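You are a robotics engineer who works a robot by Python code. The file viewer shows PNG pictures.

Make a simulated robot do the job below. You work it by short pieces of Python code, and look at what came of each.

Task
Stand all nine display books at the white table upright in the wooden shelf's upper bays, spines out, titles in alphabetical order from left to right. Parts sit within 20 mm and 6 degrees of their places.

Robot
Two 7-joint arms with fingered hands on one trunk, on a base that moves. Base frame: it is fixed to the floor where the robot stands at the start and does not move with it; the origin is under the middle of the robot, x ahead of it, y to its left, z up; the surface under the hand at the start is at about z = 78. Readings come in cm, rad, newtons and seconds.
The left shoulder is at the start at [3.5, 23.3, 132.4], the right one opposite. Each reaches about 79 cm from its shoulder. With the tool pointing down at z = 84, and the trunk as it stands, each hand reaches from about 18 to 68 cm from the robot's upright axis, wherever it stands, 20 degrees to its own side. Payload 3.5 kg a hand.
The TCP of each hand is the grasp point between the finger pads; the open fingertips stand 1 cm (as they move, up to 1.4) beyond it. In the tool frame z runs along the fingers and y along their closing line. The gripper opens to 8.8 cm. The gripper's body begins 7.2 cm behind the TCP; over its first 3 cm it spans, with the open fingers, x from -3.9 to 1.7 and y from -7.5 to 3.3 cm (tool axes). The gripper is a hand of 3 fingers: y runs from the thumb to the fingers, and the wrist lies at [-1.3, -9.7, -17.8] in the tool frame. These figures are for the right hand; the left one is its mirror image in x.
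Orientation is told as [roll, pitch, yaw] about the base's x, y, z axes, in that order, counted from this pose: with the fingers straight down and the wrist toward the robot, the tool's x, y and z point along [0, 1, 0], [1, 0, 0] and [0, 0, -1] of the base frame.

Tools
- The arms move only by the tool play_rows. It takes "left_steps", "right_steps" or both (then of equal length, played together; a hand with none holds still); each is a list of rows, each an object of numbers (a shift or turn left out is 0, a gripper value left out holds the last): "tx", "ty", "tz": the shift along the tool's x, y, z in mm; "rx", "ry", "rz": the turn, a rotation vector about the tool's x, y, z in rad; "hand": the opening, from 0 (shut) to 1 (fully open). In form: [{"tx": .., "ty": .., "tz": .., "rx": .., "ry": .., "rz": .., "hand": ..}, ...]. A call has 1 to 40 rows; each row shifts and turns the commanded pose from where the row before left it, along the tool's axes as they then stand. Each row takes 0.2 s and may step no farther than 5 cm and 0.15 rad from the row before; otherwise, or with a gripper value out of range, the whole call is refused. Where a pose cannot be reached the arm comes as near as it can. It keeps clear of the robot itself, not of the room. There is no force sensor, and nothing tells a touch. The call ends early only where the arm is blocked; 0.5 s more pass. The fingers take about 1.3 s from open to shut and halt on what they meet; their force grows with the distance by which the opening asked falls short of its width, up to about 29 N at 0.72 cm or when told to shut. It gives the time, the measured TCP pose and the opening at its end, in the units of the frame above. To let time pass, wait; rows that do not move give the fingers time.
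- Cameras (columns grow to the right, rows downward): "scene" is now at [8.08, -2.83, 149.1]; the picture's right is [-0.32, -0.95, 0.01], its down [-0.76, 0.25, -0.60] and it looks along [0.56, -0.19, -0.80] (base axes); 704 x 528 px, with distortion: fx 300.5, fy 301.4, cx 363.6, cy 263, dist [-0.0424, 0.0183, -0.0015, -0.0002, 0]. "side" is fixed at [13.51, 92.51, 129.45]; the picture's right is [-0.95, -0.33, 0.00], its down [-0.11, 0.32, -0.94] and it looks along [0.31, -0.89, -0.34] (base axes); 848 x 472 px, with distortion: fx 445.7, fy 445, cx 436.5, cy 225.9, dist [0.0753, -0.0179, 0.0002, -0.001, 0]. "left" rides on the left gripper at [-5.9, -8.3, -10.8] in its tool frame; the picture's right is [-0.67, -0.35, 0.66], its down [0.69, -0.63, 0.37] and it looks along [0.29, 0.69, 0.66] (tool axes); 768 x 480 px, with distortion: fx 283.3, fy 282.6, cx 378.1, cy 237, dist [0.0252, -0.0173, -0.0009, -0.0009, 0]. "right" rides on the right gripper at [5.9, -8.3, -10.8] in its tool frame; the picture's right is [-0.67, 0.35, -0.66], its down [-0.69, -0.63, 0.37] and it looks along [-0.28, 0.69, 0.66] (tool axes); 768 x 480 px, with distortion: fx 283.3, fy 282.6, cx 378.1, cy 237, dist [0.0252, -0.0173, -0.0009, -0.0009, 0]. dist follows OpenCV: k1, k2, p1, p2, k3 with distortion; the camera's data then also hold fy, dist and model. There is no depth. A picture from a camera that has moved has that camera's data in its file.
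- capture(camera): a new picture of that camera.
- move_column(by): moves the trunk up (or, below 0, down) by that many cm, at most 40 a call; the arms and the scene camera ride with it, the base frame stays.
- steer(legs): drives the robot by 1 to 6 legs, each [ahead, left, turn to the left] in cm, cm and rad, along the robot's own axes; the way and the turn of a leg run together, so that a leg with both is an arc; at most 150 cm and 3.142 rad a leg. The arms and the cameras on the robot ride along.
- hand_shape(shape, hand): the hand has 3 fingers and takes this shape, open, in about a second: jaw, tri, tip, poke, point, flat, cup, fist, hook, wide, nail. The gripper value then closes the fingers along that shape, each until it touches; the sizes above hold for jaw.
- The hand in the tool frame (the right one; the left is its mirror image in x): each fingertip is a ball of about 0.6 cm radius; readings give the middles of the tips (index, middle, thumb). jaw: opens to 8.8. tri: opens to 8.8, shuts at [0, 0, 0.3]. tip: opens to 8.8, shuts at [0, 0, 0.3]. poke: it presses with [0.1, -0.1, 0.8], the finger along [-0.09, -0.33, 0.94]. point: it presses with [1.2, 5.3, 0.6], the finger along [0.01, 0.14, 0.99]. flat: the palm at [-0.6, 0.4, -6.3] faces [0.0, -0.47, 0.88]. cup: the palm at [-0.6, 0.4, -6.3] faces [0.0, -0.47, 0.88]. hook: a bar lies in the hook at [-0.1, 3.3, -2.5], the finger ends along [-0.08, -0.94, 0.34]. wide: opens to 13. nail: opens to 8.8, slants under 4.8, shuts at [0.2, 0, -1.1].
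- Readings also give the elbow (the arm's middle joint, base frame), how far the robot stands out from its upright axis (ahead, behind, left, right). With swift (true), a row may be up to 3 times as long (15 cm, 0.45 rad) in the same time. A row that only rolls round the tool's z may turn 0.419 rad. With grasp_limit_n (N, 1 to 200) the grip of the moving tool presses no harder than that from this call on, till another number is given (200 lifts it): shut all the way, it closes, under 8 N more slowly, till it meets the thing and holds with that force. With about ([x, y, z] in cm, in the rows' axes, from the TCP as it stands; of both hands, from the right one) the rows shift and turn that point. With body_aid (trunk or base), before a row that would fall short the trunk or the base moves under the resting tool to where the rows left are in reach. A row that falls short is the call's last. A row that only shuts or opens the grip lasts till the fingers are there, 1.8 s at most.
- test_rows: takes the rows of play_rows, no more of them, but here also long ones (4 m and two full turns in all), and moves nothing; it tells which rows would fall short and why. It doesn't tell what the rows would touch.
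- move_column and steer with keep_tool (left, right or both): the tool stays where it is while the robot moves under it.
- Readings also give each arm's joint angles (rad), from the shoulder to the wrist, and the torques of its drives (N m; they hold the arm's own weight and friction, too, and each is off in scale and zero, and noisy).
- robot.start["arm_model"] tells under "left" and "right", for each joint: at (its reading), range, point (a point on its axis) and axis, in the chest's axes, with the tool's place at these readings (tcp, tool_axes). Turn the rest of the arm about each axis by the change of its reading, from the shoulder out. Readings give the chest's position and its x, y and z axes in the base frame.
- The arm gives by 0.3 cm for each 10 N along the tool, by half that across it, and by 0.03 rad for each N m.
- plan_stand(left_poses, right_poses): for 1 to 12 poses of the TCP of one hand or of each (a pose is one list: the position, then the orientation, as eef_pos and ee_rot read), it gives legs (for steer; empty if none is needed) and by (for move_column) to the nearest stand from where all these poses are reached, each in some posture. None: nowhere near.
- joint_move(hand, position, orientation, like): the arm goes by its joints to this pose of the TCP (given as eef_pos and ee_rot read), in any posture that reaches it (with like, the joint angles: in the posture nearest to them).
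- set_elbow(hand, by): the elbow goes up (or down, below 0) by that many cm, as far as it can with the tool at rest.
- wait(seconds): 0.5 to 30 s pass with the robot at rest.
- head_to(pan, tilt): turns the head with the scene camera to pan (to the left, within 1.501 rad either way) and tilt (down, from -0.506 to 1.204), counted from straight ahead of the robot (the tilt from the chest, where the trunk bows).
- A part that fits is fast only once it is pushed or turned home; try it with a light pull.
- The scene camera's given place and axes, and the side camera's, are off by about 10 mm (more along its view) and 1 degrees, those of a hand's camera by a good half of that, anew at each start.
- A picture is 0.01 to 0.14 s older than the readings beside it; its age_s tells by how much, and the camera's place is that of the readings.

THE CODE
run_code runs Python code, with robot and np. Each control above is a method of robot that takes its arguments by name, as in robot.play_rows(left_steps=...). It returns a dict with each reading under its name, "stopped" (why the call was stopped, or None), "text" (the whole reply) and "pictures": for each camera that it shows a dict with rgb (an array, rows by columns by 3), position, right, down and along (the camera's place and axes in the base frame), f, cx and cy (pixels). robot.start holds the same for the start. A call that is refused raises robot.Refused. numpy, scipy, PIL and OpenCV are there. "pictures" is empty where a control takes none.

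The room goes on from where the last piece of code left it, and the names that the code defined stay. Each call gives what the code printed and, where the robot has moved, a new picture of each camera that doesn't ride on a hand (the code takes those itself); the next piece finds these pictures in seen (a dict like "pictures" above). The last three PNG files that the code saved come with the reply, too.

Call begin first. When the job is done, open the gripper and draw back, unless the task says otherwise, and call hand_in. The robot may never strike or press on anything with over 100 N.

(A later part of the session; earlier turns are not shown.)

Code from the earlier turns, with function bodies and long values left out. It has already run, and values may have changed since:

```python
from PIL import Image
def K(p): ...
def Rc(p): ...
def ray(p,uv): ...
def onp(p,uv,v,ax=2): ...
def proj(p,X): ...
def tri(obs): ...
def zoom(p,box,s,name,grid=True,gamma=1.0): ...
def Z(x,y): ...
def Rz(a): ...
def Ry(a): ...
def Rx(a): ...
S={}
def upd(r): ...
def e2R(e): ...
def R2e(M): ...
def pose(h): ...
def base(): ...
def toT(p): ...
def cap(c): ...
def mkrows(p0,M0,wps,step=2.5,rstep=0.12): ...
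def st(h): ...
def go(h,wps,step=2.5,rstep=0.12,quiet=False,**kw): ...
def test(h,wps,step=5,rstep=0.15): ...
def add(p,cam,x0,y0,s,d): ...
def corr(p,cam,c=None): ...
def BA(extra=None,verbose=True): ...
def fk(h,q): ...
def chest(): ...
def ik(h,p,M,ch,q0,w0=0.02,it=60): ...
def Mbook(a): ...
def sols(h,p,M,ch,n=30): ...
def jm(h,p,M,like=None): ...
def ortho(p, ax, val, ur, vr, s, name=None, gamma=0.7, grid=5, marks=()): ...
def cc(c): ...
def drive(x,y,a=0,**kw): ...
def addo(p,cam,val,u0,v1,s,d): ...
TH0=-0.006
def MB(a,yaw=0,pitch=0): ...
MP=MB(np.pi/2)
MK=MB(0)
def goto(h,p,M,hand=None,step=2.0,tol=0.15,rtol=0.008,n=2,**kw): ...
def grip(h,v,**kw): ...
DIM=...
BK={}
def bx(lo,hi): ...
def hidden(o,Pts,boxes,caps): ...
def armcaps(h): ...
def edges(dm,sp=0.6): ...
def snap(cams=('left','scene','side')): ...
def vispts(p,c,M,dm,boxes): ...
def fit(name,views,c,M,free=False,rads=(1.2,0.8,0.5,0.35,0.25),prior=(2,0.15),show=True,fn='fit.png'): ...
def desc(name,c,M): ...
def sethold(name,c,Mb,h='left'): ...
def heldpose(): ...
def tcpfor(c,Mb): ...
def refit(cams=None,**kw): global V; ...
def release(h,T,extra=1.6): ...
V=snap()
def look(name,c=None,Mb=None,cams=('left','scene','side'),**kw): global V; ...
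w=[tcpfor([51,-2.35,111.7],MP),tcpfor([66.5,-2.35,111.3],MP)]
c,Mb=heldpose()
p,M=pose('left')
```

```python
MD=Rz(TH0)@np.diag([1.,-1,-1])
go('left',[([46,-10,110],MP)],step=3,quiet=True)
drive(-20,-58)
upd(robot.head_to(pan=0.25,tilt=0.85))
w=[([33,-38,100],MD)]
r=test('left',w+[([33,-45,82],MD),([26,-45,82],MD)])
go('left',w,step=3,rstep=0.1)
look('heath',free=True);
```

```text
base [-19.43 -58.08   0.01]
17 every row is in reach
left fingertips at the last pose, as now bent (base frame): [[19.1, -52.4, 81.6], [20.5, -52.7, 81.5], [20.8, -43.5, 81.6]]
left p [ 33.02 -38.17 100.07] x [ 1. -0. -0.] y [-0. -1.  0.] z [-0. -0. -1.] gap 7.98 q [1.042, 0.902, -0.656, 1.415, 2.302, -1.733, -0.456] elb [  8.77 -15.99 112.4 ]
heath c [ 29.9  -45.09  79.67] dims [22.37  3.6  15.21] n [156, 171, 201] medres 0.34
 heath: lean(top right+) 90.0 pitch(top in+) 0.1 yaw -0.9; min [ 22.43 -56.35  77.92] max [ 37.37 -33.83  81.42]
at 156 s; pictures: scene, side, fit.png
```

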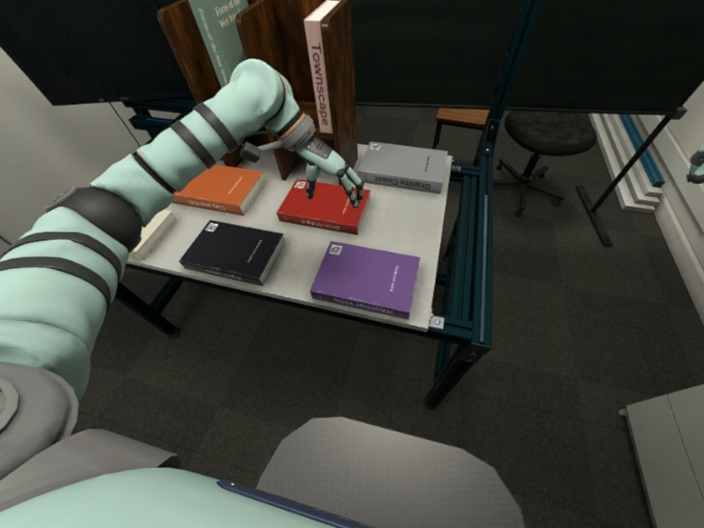

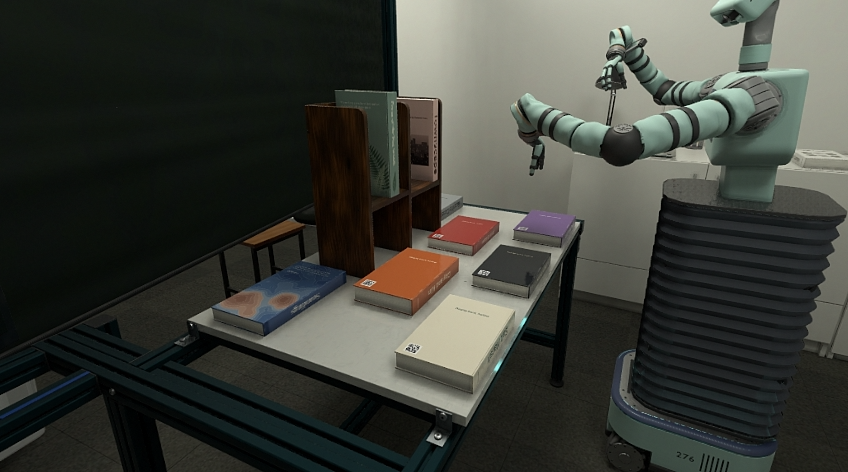

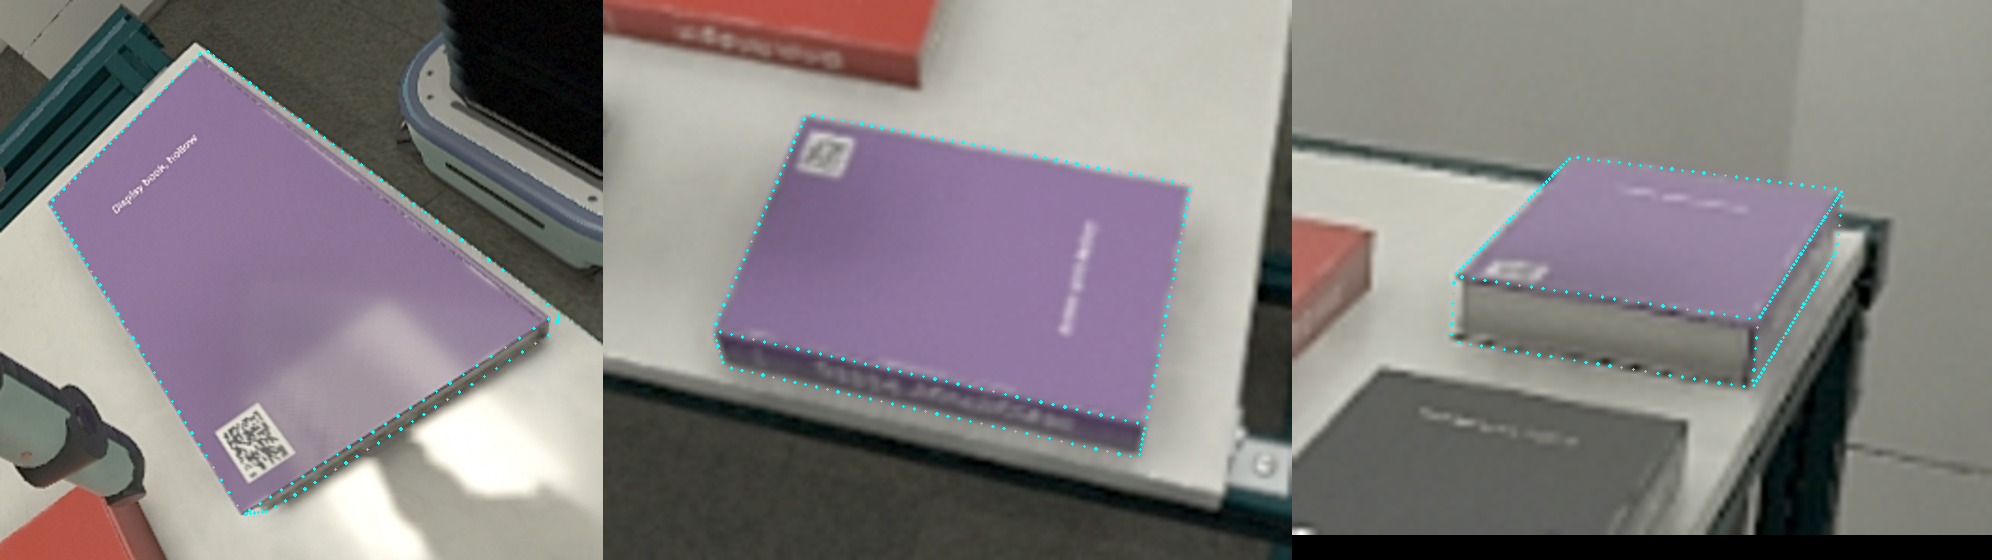

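```python
a=ortho(V[0],2,81.4,(-28,-64),(17,42),20);b=ortho(V[0],2,78.05,(-28,-64),(17,42),20)
c_=ortho(V[1],2,81.4,(-28,-64),(17,42),20);d_=ortho(V[1],2,78.05,(-28,-64),(17,42),20)
Image.fromarray(np.vstack([np.hstack([np.array(a),np.array(b)]),np.hstack([np.array(c_),np.array(d_)])])).save('o.png')
look('heath',np.array([29.9,-45,79.7]),MK,rads=(0.4,0.3,0.2),free=True);
```

```text
heath c [ 29.89 -45.09  79.67] dims [22.37  3.6  15.2 ] n [156, 171, 201] medres 0.35
 heath: lean(top right+) 90.0 pitch(top in+) 0.1 yaw -0.9; min [ 22.42 -56.35  77.92] max [ 37.36 -33.83  81.42]
at 156 s; pictures: o.png, fit.png
```

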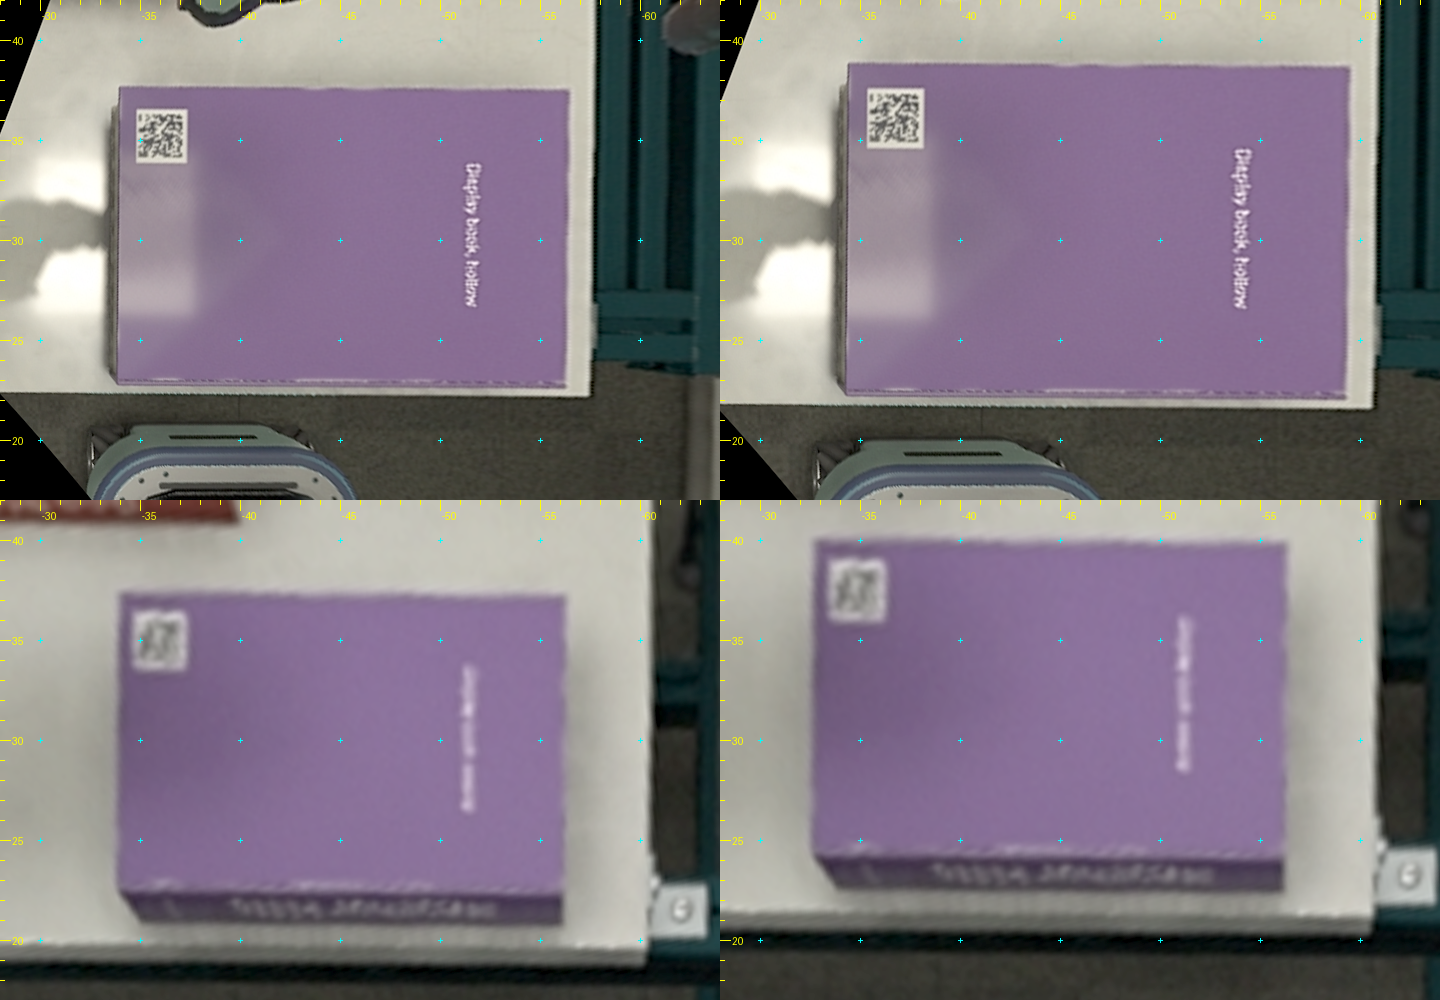

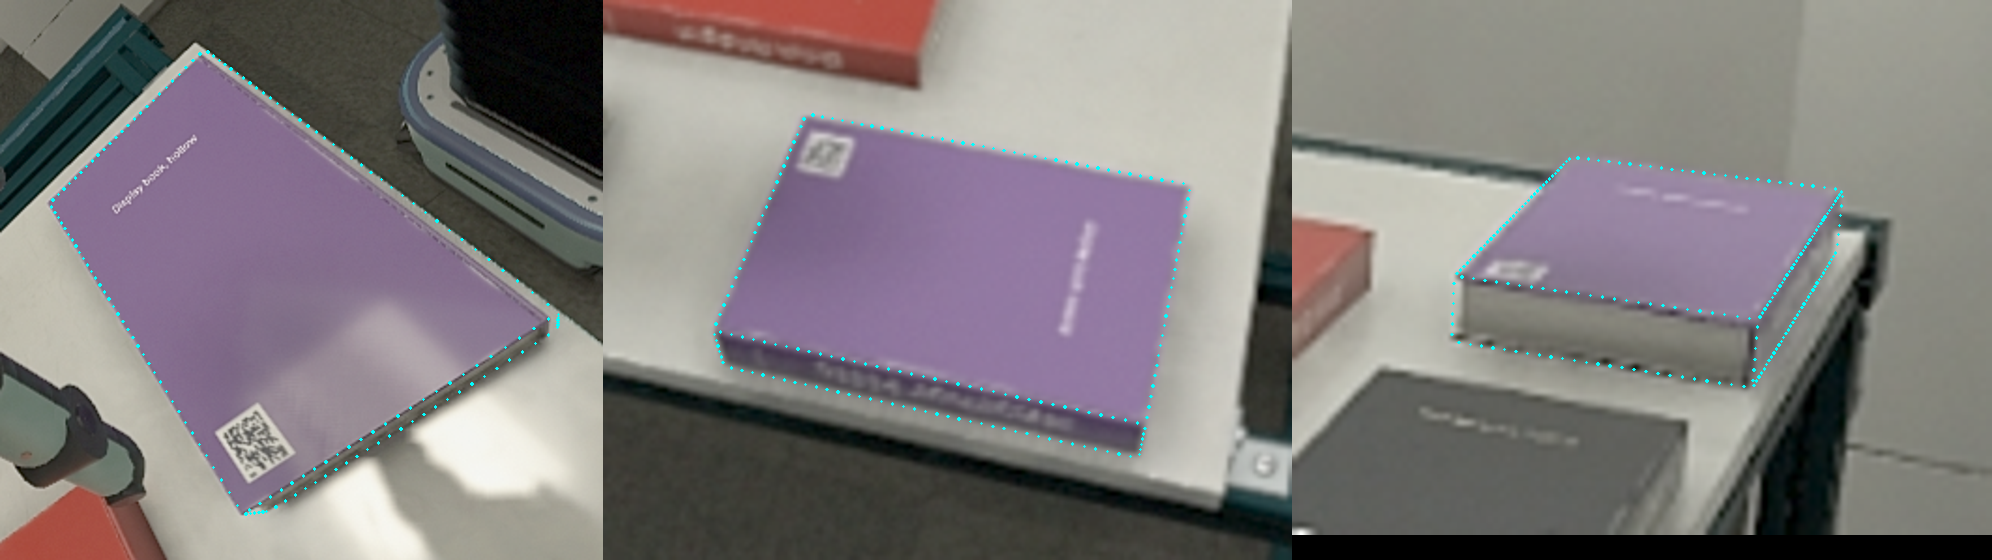

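```python
DIM['heath']=[22.4,3.35,14.85]
go('left',[([33.5,-45.1,86],MD,0.85)],step=3,quiet=True)
goto('left',[33.5,-45.1,83.0],MD)
print(S['left_fingertips'],S['left_joint torques'])
go('left',[([33.5,-45.1,81.9],MD)],step=0.3)
print(S['left_fingertips'],S['left_joint torques'])
def rel(h,d,step=0.5,**kw):
    p,M=pose(h); return go(h,[(p+np.array(d,float),M)],step=step,**kw)
rel('left',[-3,0,0])
print(S['left_fingertips'],S['left_joint torques'])
V=snap()
a=ortho(V[0],2,81.4,(-28,-64),(12,42),20);b=ortho(V[1],2,81.4,(-28,-64),(12,42),20)
Image.fromarray(np.hstack([np.array(a),np.array(b)])).save('o.png')
```

```text
left at [ 33.49 -45.1   83.  ] err [-0.01 -0.    0.  ] rot err deg [ 0.29 -0.12  0.05] gap 7.5 q [0.888, 0.571, -0.721, 1.161, 1.927, -1.461, -0.738] elbz 103.94
[[-0.55, 4.35, 0.39], [0.88, 4.3, 0.34], [-0.08, -4.41, 0.2]] [13.58, 2.85, 3.9, 4.29, 0.27, 0.26, 0.11]
left p [ 33.46 -45.31  82.37] x [ 1.   -0.01 -0.  ] y [-0.01 -1.    0.01] z [-0.   -0.01 -1.  ] gap 7.41 q [0.881, 0.553, -0.712, 1.127, 1.934, -1.452, -0.773] elb [  8.44 -23.34 103.65]
[[-0.55, 4.35, 0.39], [0.88, 4.35, 0.36], [-0.08, -4.41, 0.2]] [8.48, 1.89, 1.29, 2.11, -0.52, -0.55, 0.06]
left p [ 30.7  -45.33  82.49] x [ 1.   -0.01  0.  ] y [-0.01 -1.    0.01] z [ 0.   -0.01 -1.  ] gap 7.34 q [0.812, 0.616, -0.726, 1.309, 1.895, -1.428, -0.686] elb [  7.3  -21.52 102.64]
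[[-0.36, 3.7, 0.46], [0.85, 3.8, 0.23], [0.3, -3.75, 0.45]] [6.8, 1.44, 0.08, 1.88, -0.2, -0.63, 0.07]
at 162 s; pictures: scene, side, o.png
```

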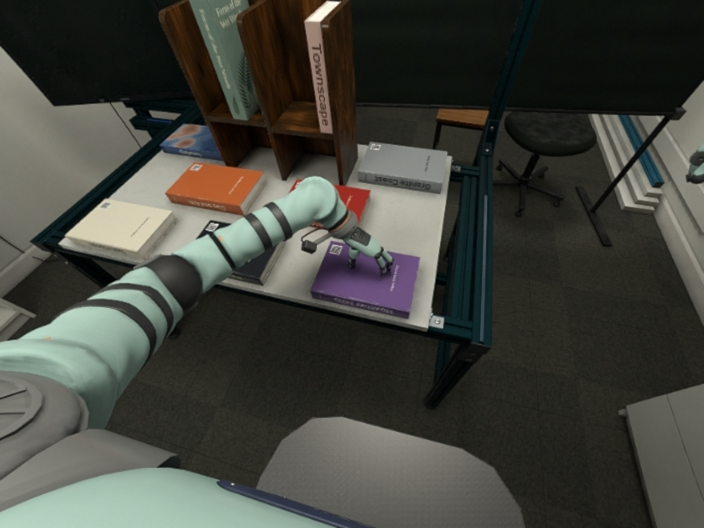

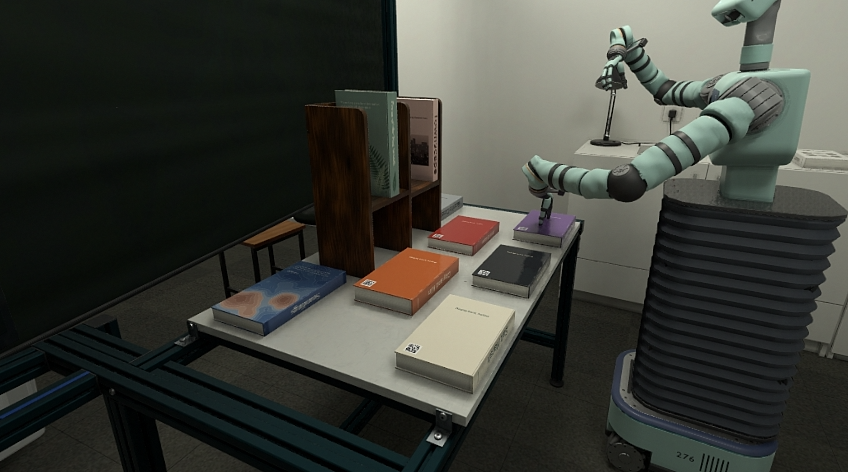

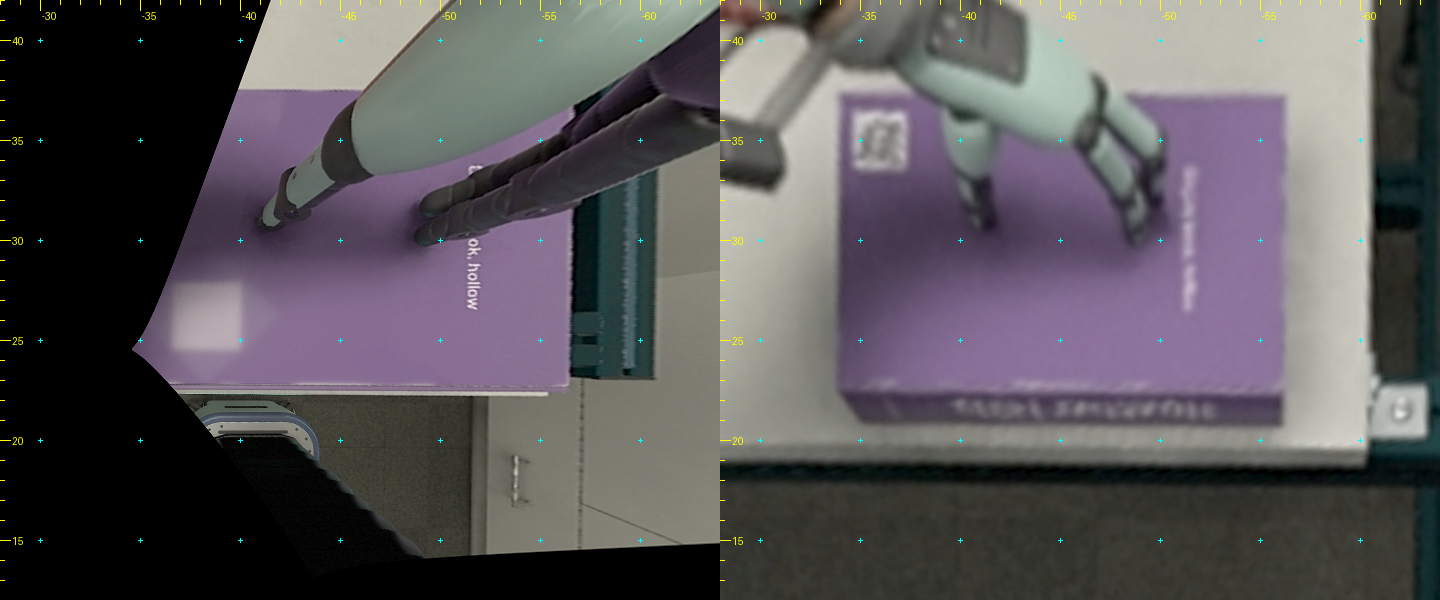

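```python
rel('left',[0,0,3.5],step=1)
MH=Rz(0.025)@MD
go('left',[([40.2,-45.1,85.5],MH,0.95)],step=2,quiet=True)
goto('left',[40.2,-45.1,84],MH)
goto('left',[40.2,-45.1,79.9],MH,step=1)
print(S['left_fingertips'],S['left_joint torques'])
rel('left',[-4.5,0,0],step=0.5)
print(S['left_fingertips'],S['left_joint torques'])
def top(name,cams=('left','scene'),cy=None,xr=(12,42),fn='o.png',w=18):
    global V
    V=snap(cams); cy=BK[name][0][1] if cy is None else cy; z=78.05+DIM[name][1]
    Image.fromarray(np.hstack([np.array(ortho(v,2,z,(round(cy)+w,round(cy)-w),xr,20)) for v in V])).save(fn)
top('heath')
```

```text
left p [ 30.65 -45.13  85.33] x [ 1.   -0.01 -0.  ] y [-0.01 -1.    0.01] z [-0.   -0.01 -1.  ] gap 7.77 q [0.838, 0.663, -0.724, 1.382, 1.937, -1.464, -0.609] elb [  7.21 -20.09 103.95]
left at [ 40.13 -45.12  83.99] err [-0.07 -0.02 -0.01] rot err deg [ 0.   -0.11 -0.01] gap 8.21 q [1.122, 0.387, -0.672, 0.599, 1.986, -1.522, -0.977] elbz 107.83
left at [ 39.83 -45.33  79.96] err [-0.37 -0.23  0.06] rot err deg [ 0.34  0.24 -0.01] gap 8.21 q [1.21, 0.241, -0.663, 0.195, 2.002, -1.456, -1.257] elbz 109.18
[[-0.52, 4.77, 0.3], [0.89, 4.79, 0.24], [-0.02, -4.8, 0.15]] [14.86, 2.78, 1.26, 3.97, 0.32, -0.01, 0.07]
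left p [ 39.48 -45.31  79.79] x [ 1.    0.02 -0.  ] y [ 0.02 -1.   -0.01] z [-0.01  0.01 -1.  ] gap 8.21 q [1.279, 0.183, -0.627, 0.002, 2.011, -1.459, -1.363] elb [ 15.08 -37.03 110.69]
[[-0.52, 4.77, 0.3], [0.89, 4.79, 0.24], [-0.02, -4.8, 0.15]] [15.63, 2.33, 0.52, 3.44, 0.34, -0.08, 0.08]
at 170 s; pictures: scene, side, o.png
```

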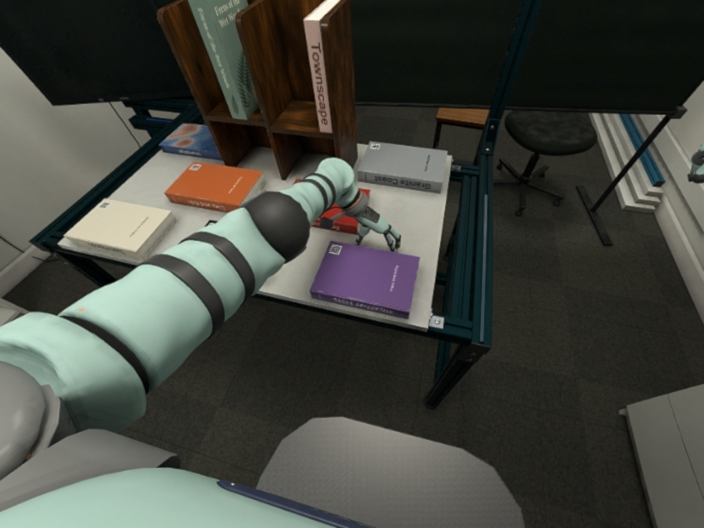

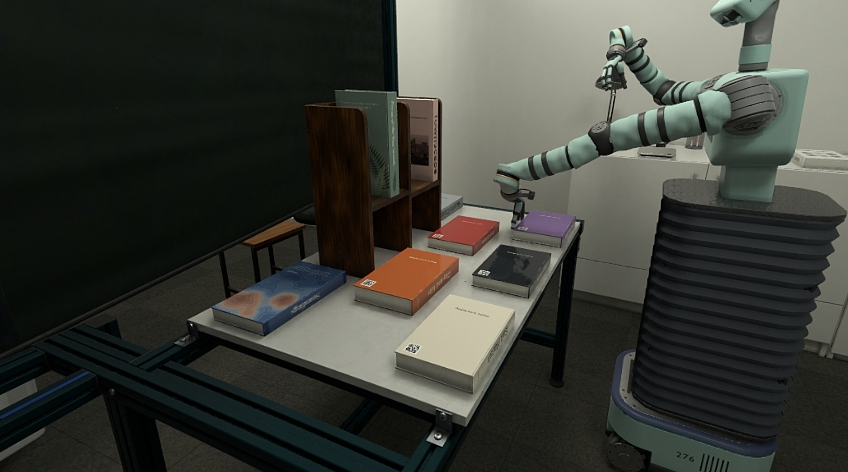

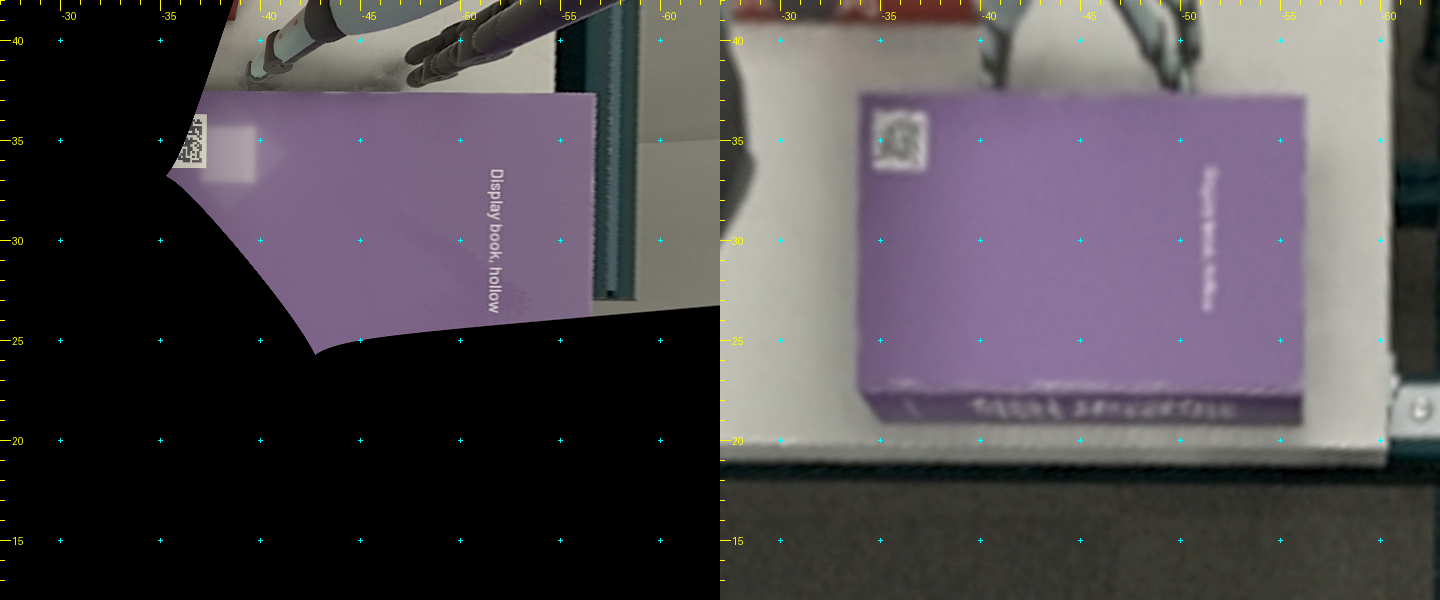

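```python
def extra(r):
    L=[l for l in r['text'].split('\n') if l.split(':')[0] not in r]
    return ' | '.join(L)
def go(h,wps,step=2.5,rstep=0.12,quiet=False,**kw):
    p,M=pose(h); rows=mkrows(p,M,wps,step,rstep)
    ok=True
    for i in range(0,len(rows),40):
        r=upd(robot.play_rows(**{h+'_steps':rows[i:i+40]},**kw))
        e=extra(r)
        if e: print('NOTE',e)
        if r['stopped'] or 'short' in e:
            print('STOPPED',r['stopped']); ok=False; break
    tgt=[w[0] for w in wps if w[0] is not None]
    if tgt and np.linalg.norm(pose(h)[0]-tgt[-1])>1.2: print('OFF TARGET',pose(h)[0],tgt[-1]); ok=False
    if not quiet: st(h)
    if not ok: raise RuntimeError('move fell short')
    return ok
rel('left',[0,0,5],step=1)
```

```text
OFF TARGET [ 39.48 -45.17  80.2 ] [ 39.48 -45.31  84.79]
left p [ 39.48 -45.17  80.2 ] x [ 1.    0.02 -0.  ] y [ 0.02 -1.   -0.01] z [-0.    0.01 -1.  ] gap 8.21 q [1.283, 0.185, -0.627, 0.003, 2.009, -1.463, -1.358] elb [ 14.6  -37.07 110.94]
Traceback (most recent call last):
  File "code42", line 19, in <module>
    rel('left',[0,0,5],step=1)
    ~~~^^^^^^^^^^^^^^^^^^^^^^^
  File "code40", line 9, in rel
    p,M=pose(h); return go(h,[(p+np.array(d,float),M)],step=step,**kw)
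                        ~~^^^^^^^^^^^^^^^^^^^^^^^^^^^^^^^^^^^^^^^^^^^^
  File "code42", line 17, in go
    if not ok: raise RuntimeError('move fell short')
               ^^^^^^^^^^^^^^^^^^^^^^^^^^^^^^^^^^^^^
RuntimeError: move fell short
at 171 s; pictures: scene, side
```

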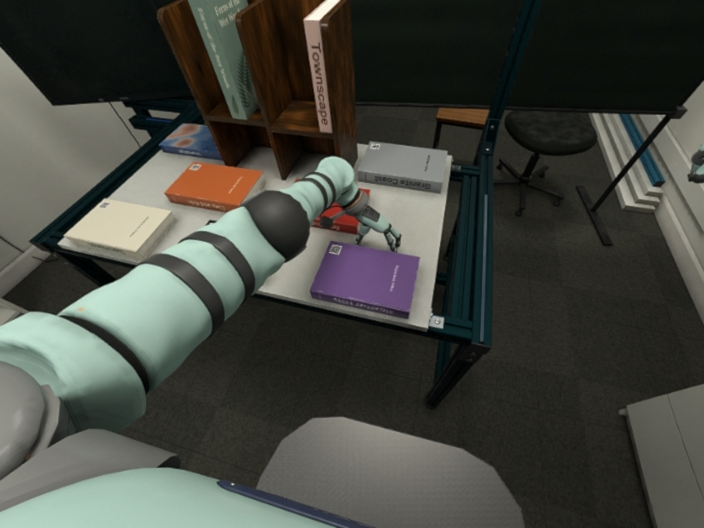

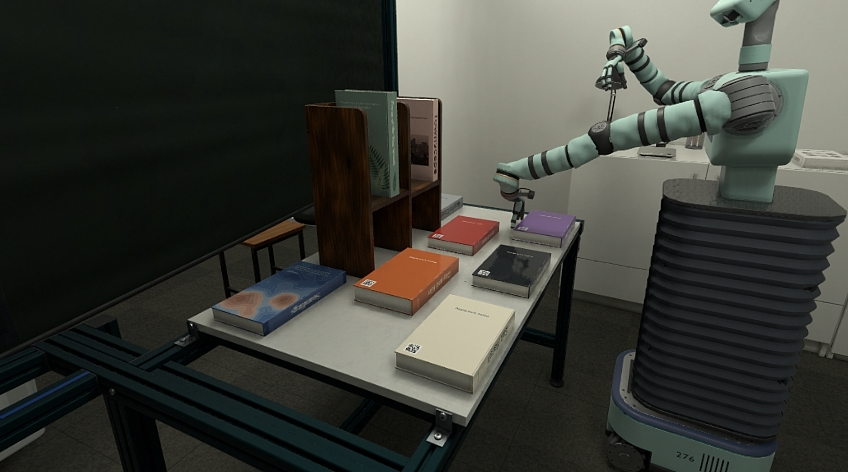

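```python
p,M=pose('left')
r=robot.test_rows(left_steps=mkrows(p,M,[(p+[0,0,5],M)],1)); print(r['text'])
r=upd(robot.move_column(by=10)); print(extra(r),r['stopped']); st('left'); print(chest(),base())
print(r['text'][-400:]); print([k for k in r])
```

```text
left hand would fall short: row 1, 2, 4 (row 1: joint 4 at its end (1 is at the shoulder); short by 0.6 cm and 0.0 rad; another posture of the arm reaches the last pose; with body_aid the robot looks for a place from which the rows are in reach)
left fingertips at the last pose, as now bent (base frame): [[32.6, -54.6, 84.8], [34.0, -54.8, 84.8], [34.1, -45.1, 84.9]]
 None
left p [ 40.02 -45.16  94.06] x [1.   0.02 0.06] y [ 0.02 -1.    0.  ] z [ 0.06 -0.   -1.  ] gap 8.21 q [1.19, 0.232, -0.506, 0.202, 1.862, -1.482, -1.25] elb [ 12.54 -34.6  121.31]
(array([-21.33, -58.09, 130.19]), array([[ 1.  , -0.01,  0.02],
       [ 0.01,  1.  , -0.  ],
       [-0.02,  0.  ,  1.  ]])) [-19.42 -58.06   0.01]
476]
right_joint torques: [10.34, 6.53, 6.78, -1.12, 0.3, 0.56, -0.03]
right_elbow: [-15.25, -106.89, 133.91]
trunk travel left (down, up): [-37.5, 8.0]
robot x, y, heading: [-26.62, -55.13, -0.122]
stands out: [64.5, 26.2, 30.6, 57.5]
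chest position: [-28.52, -54.92, 130.19]
chest axes: [[0.9924, -0.1213, -0.0206], [0.1214, 0.9926, 0.0015], [0.0203, -0.004, 0.9998]]
head pan, tilt: [0.248, 0.852]
['stopped', 'text', 'clock', 'left_eef_pos', 'left_ee_rot', 'left_finger_gap', 'left_shape', 'left_fingertips', 'left_joint angles', 'left_joint torques', 'left_elbow', 'right_eef_pos', 'right_ee_rot', 'right_finger_gap', 'right_shape', 'right_fingertips', 'right_joint angles', 'right_joint torques', 'right_elbow', 'trunk travel left (down, up)', 'robot x, y, heading', 'stands out', 'chest position', 'chest axes', 'head pan, tilt', 'pictures']
at 173 s; pictures: scene, side
```

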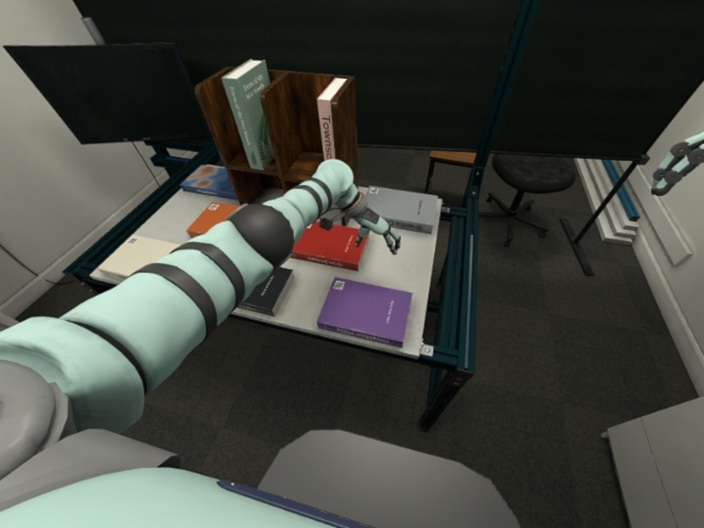

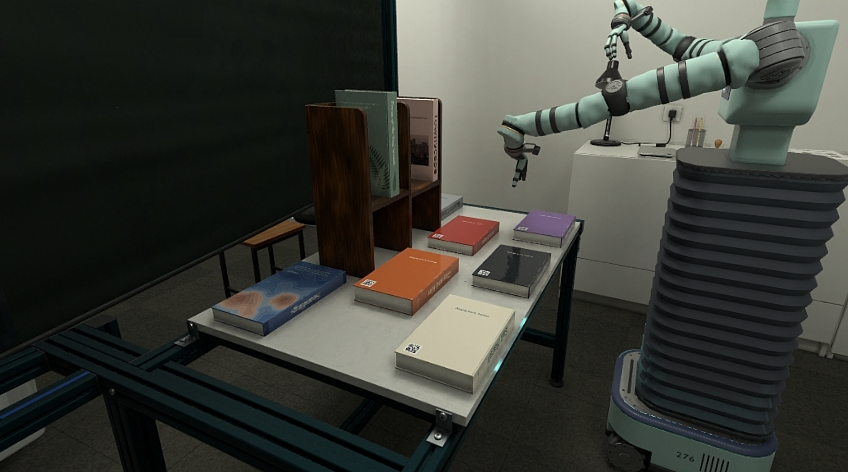

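```python
def reach(h,p,M,ch=None):
    q,e,el=ik(h,p,M,ch or chest(),S[h+'_joint angles'],it=150); return q,e,el
_go=go
def go(h,wps,step=2.5,rstep=0.12,quiet=False,**kw):
    p,M=pose(h)
    for w in wps:
        p=p if w[0] is None else np.array(w[0],float); M=M if w[1] is None else w[1]
        q,e,el=reach(h,p,M)
        if e<0.01 and q[3]>0.55: continue
        if q[3]<=0.55: raise RuntimeError(f'too far {p} q {q} e {e}')
        print('IK warn',p,q,e)
    return _go(h,wps,step,rstep,quiet,**kw)
jm('left',[28,-45,104],MH,like=[1.0,0.8,-0.68,1.4,2.1,-1.6,-0.5])
r=upd(robot.move_column(by=-10)); print(extra(r)); st('left')
drive(-12,-56); st('left')
for x in(40.2,31): print(reach('left',[x,-45.1,79.9],MH))
```

```text
left p [ 27.95 -44.93 104.01] x [ 1.    0.02 -0.  ] y [ 0.02 -1.   -0.  ] z [-0.  0. -1.] gap 8.21 q [0.85, 0.731, -0.67, 1.553, 2.018, -1.597, -0.356] elb [  6.05 -18.52 117.03]

left p [ 27.79 -44.99  94.15] x [ 1.    0.02 -0.  ] y [ 0.02 -1.   -0.01] z [-0.    0.01 -1.  ] gap 8.21 q [0.949, 0.873, -0.792, 1.679, 2.047, -1.44, -0.349] elb [  7.48 -16.04 109.72]
base [-12.04 -56.     0.  ]
left p [ 35.62 -43.23  94.09] x [ 1.    0.01 -0.  ] y [ 0.01 -1.   -0.  ] z [-0.  0. -1.] gap 8.21 q [0.948, 0.871, -0.792, 1.677, 2.047, -1.44, -0.349] elb [ 15.16 -14.27 109.51]
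(array([ 0.87,  0.54, -0.8 ,  1.13,  1.88, -1.33, -0.77]), np.float64(0.00016443298204685622), array([ 16.4 , -21.96, 102.79]))
(array([ 0.68,  0.72, -0.85,  1.62,  1.73, -1.22, -0.53]), np.float64(1.8937947683938643e-05), array([ 11.26, -15.94, 101.37]))
at 179 s; pictures: scene, side
```

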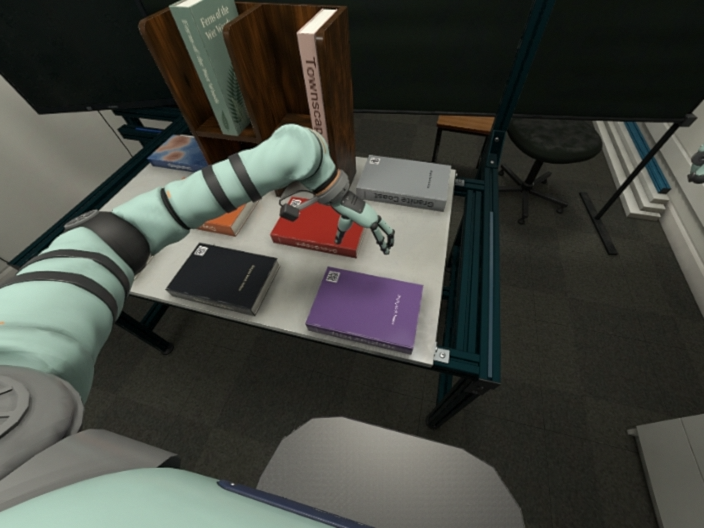

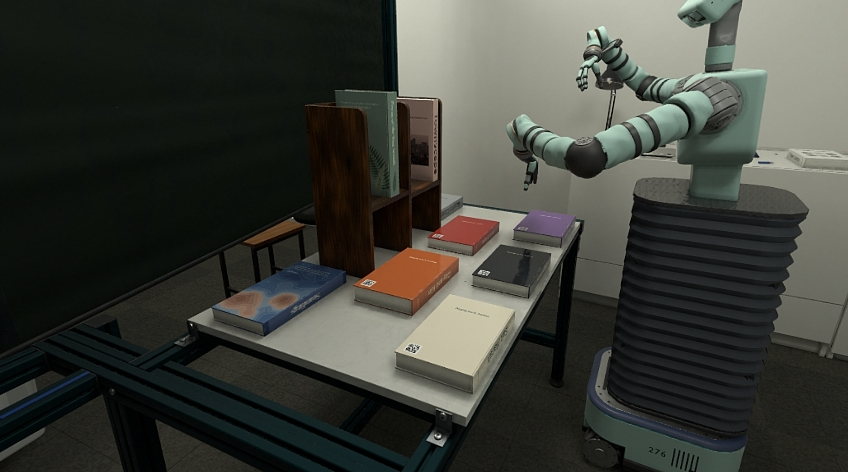

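```python
go('left',[([40.0,-45.1,85],MH)],step=2.5,quiet=True)
goto('left',[40.0,-45.1,84],MH)
goto('left',[40.0,-45.1,79.9],MH,step=1,n=1)
go('left',[([35.2,-45.1,79.9],MH)],step=0.5)
print(S['left_fingertips'],S['left_joint torques'])
top('heath')
```

```text
left at [ 39.89 -45.18  84.05] err [-0.11 -0.08  0.05] rot err deg [-0.23  0.11  0.33] gap 8.21 q [0.913, 0.62, -0.819, 1.267, 1.929, -1.36, -0.644] elbz 104.94
left at [ 40.12 -45.15  79.85] err [ 0.12 -0.05 -0.05] rot err deg [ 0.46 -0.1   0.33] gap 8.21 q [0.88, 0.546, -0.82, 1.136, 1.881, -1.312, -0.763] elbz 103.34
left p [ 35.29 -44.99  79.98] x [ 1.    0.02 -0.  ] y [ 0.02 -1.    0.  ] z [-0. -0. -1.] gap 8.14 q [0.773, 0.649, -0.84, 1.408, 1.822, -1.269, -0.639] elb [ 13.84 -18.32 102.03]
[[-0.52, 4.77, 0.3], [0.89, 4.79, 0.24], [-0.02, -4.8, 0.15]] [10.97, 2.71, 4.29, 3.82, 0.27, 0.18, 0.06]
at 186 s; pictures: scene, side, o.png
```

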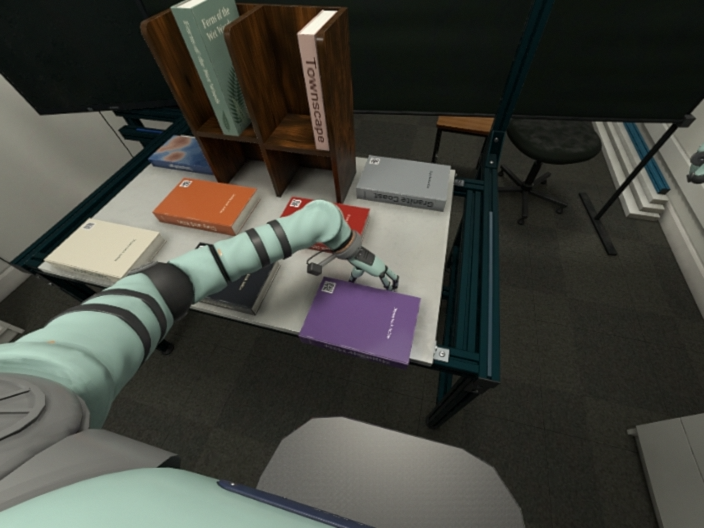

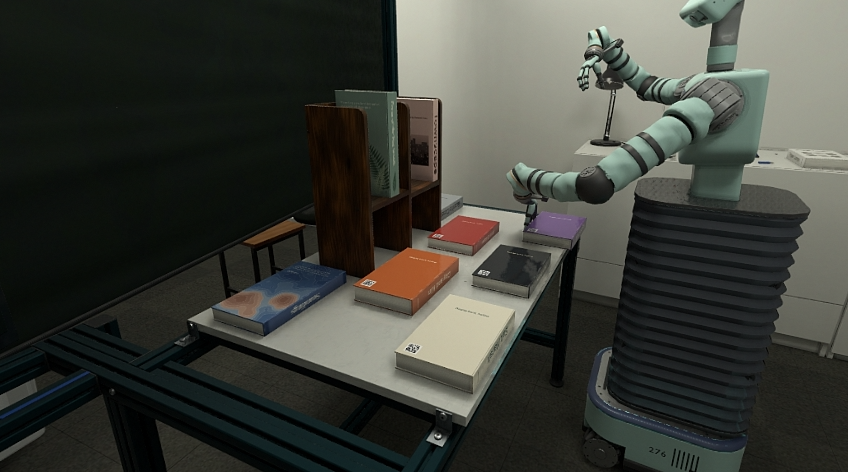

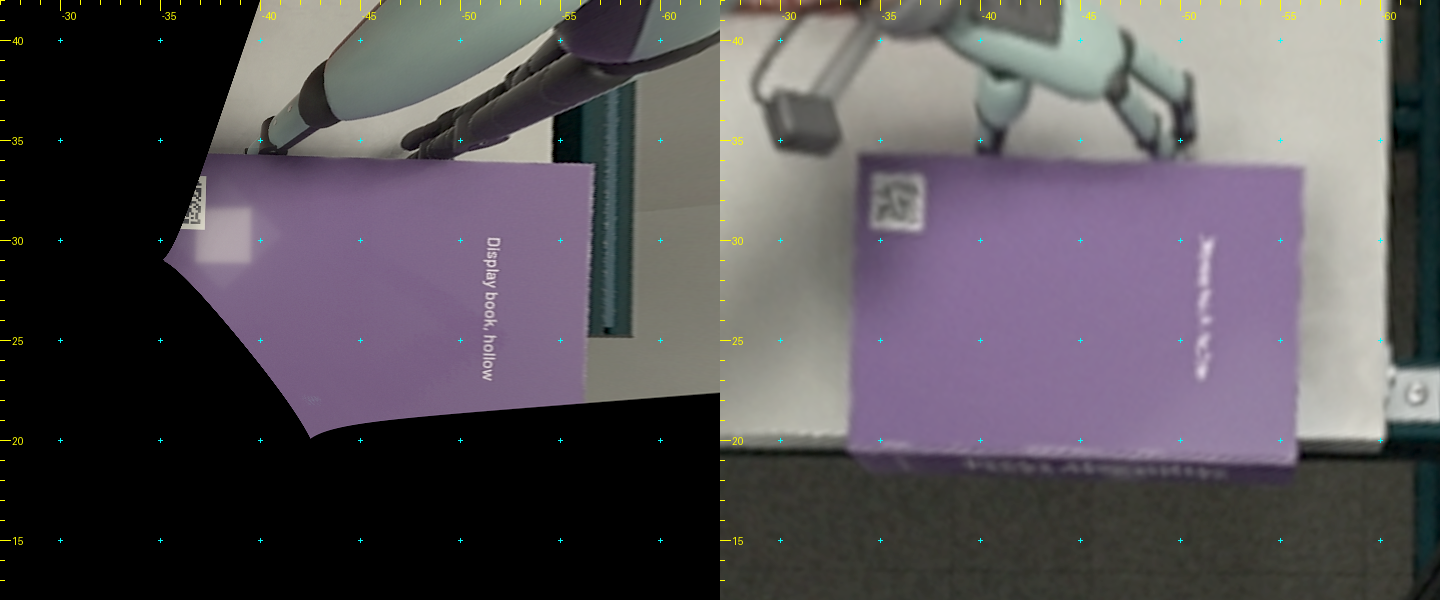

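```python
MH=Rz(0.045)@MD
go('left',[([31.9,-45.0,79.9],MH)],step=0.4)
rel('left',[1.2,0,0],step=0.6,quiet=True); rel('left',[0,0,6],step=1.5,quiet=True)
go('left',[([30,-45,98],MH)],step=3)
BK['heath']=(np.array([23.35,-44.9,79.72]),MK)
look('heath',rads=(0.6,0.4,0.25));
top('heath')
```

```text
left p [ 32.02 -45.13  79.7 ] x [ 1.    0.03 -0.  ] y [ 0.03 -1.    0.01] z [-0.   -0.01 -1.  ] gap 8.14 q [0.696, 0.709, -0.848, 1.576, 1.749, -1.218, -0.552] elb [ 11.48 -16.28 101.42]
left p [ 29.95 -45.28  97.91] x [ 1.    0.04 -0.  ] y [ 0.04 -1.    0.  ] z [ 0. -0. -1.] gap 8.14 q [0.962, 0.969, -0.798, 1.962, 2.005, -1.386, -0.108] elb [ 14.48 -11.86 111.46]
heath c [ 23.34 -44.87  79.74] dims [22.4   3.35 14.85] n [95, 169, 194] medres 0.36
 heath: lean(top right+) 89.7 pitch(top in+) -0.9 yaw 0.3; min [ 15.83 -56.12  77.95] max [ 30.85 -33.61  81.52]
at 192 s; pictures: scene, side, fit.png, o.png
```

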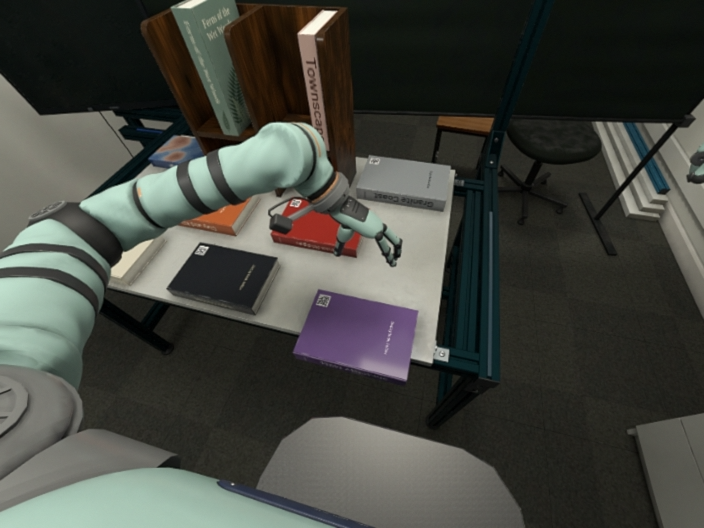

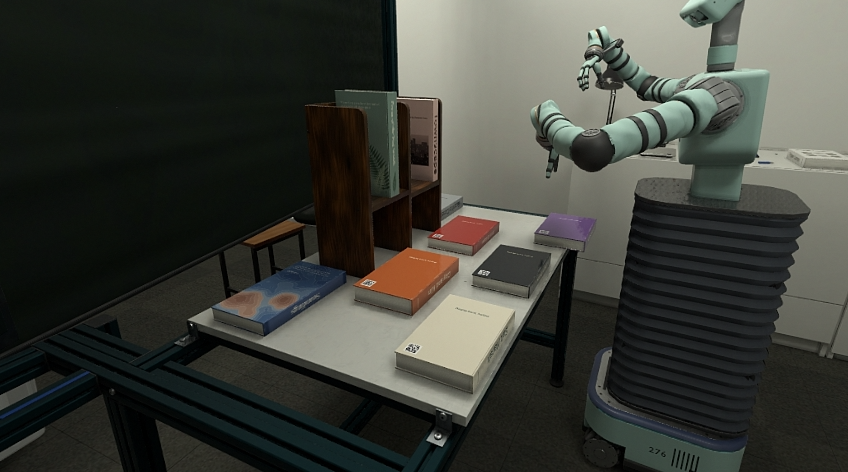

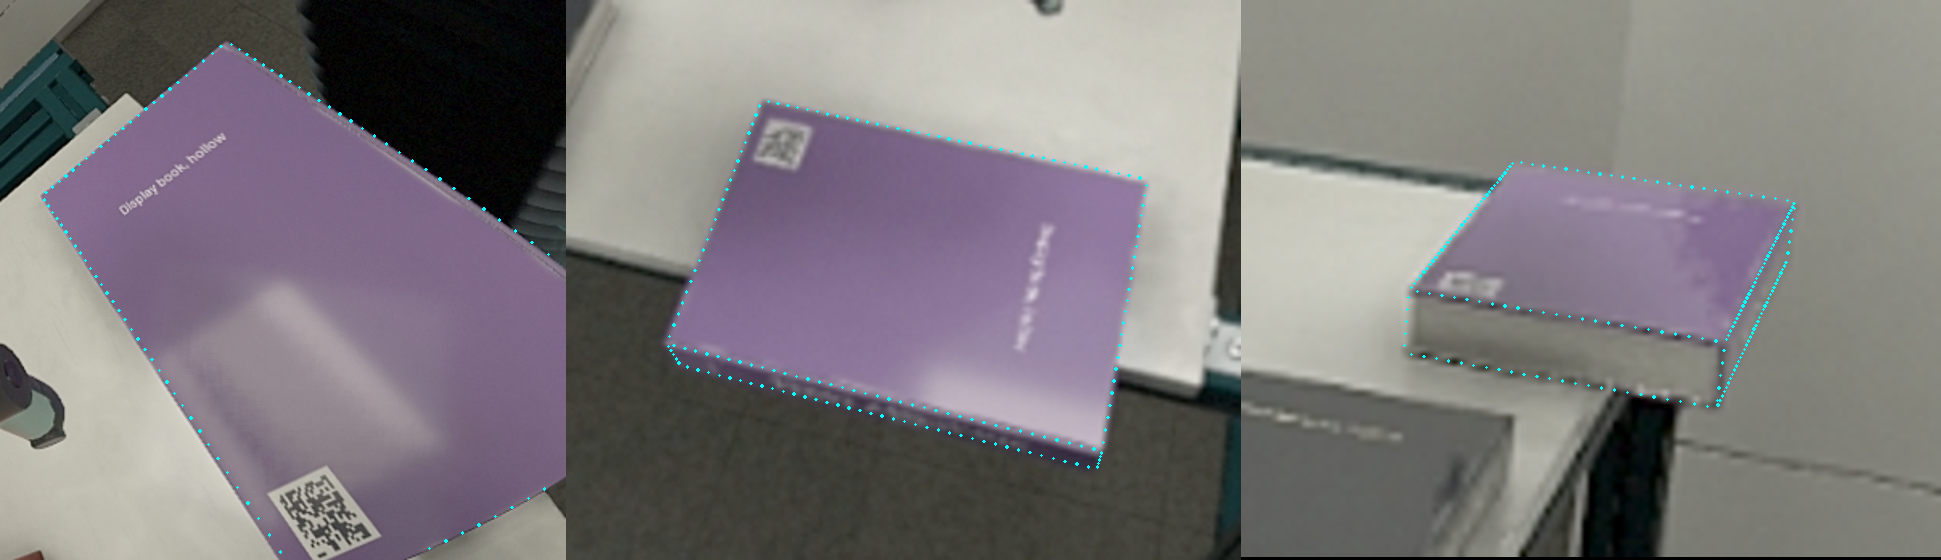

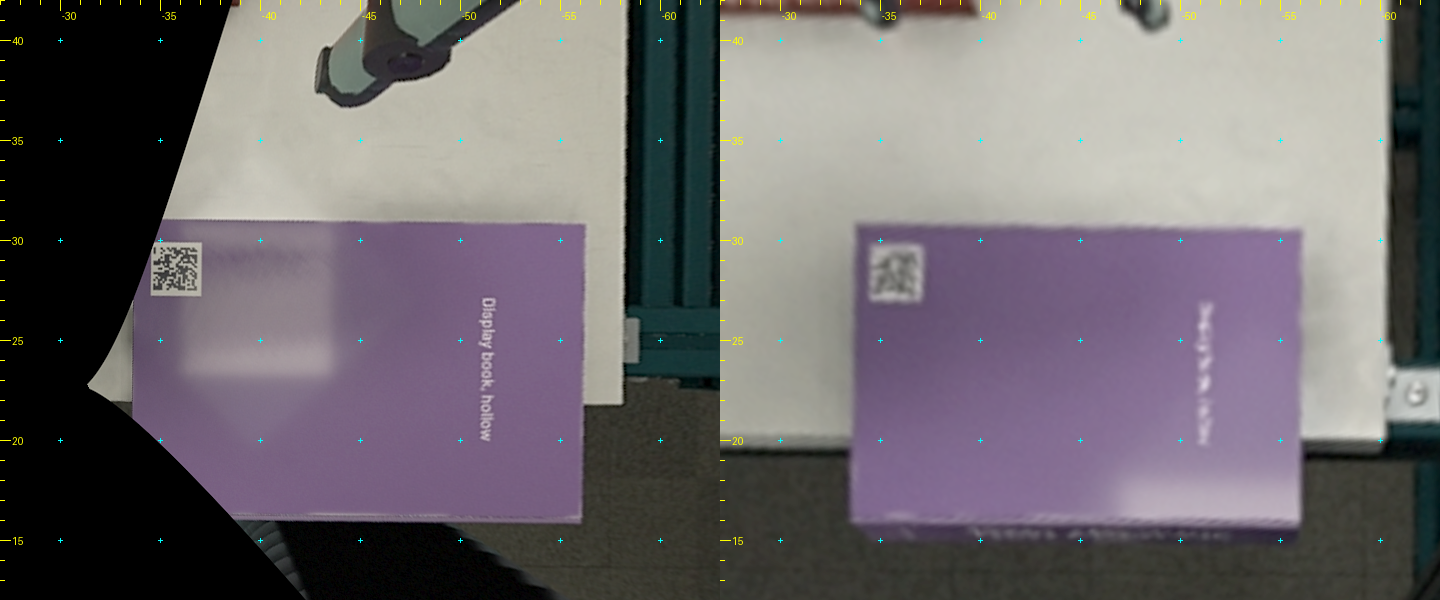

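```python
BK['heath']=(np.array([23.4,-44.85,79.72]),MB(0,yaw=-0.008))
drive(-36,-60)
upd(robot.head_to(pan=0.25,tilt=0.75))
Mk=BK['heath'][1]
w=[([12,-44.7,100],Ry(0.7)@MB(np.pi/4)),([10,-44.7,92],Mk),([10,-44.7,80],Mk,0.75)]
test('left',w+[([20.2,-44.7,79.7],Mk)])
go('left',w,step=2.5,rstep=0.1)
goto('left',[13,-44.7,79.7],Mk)
H=cc('left'); Image.fromarray(H['rgb']).save('l.png')
zoom(cc('side'),(500,160,720,300),5,'z.png',gamma=.7)
```

```text
base [-35.8  -60.17  -0.  ]
21 every row is in reach
left fingertips at the last pose, as now bent (base frame): [[14.7, -46.5, 74.9], [14.5, -47.9, 74.9], [14.5, -47.0, 84.5]]
left p [  9.97 -44.6   80.02] x [-0.01 -1.    0.  ] y [ 0. -0. -1.] z [ 1.   -0.01  0.  ] gap 6.66 q [0.649, 0.738, -1.384, 1.901, 0.14, -1.473, -1.023] elb [-14.71 -19.57 100.19]
left at [ 12.98 -44.83  79.7 ] err [-0.02 -0.13  0.  ] rot err deg [ 0.26  0.21 -0.03] gap 6.72 q [0.703, 0.716, -1.377, 1.812, 0.169, -1.403, -1.058] elbz 100.65
at 203 s; pictures: scene, side, l.png, z.png
```

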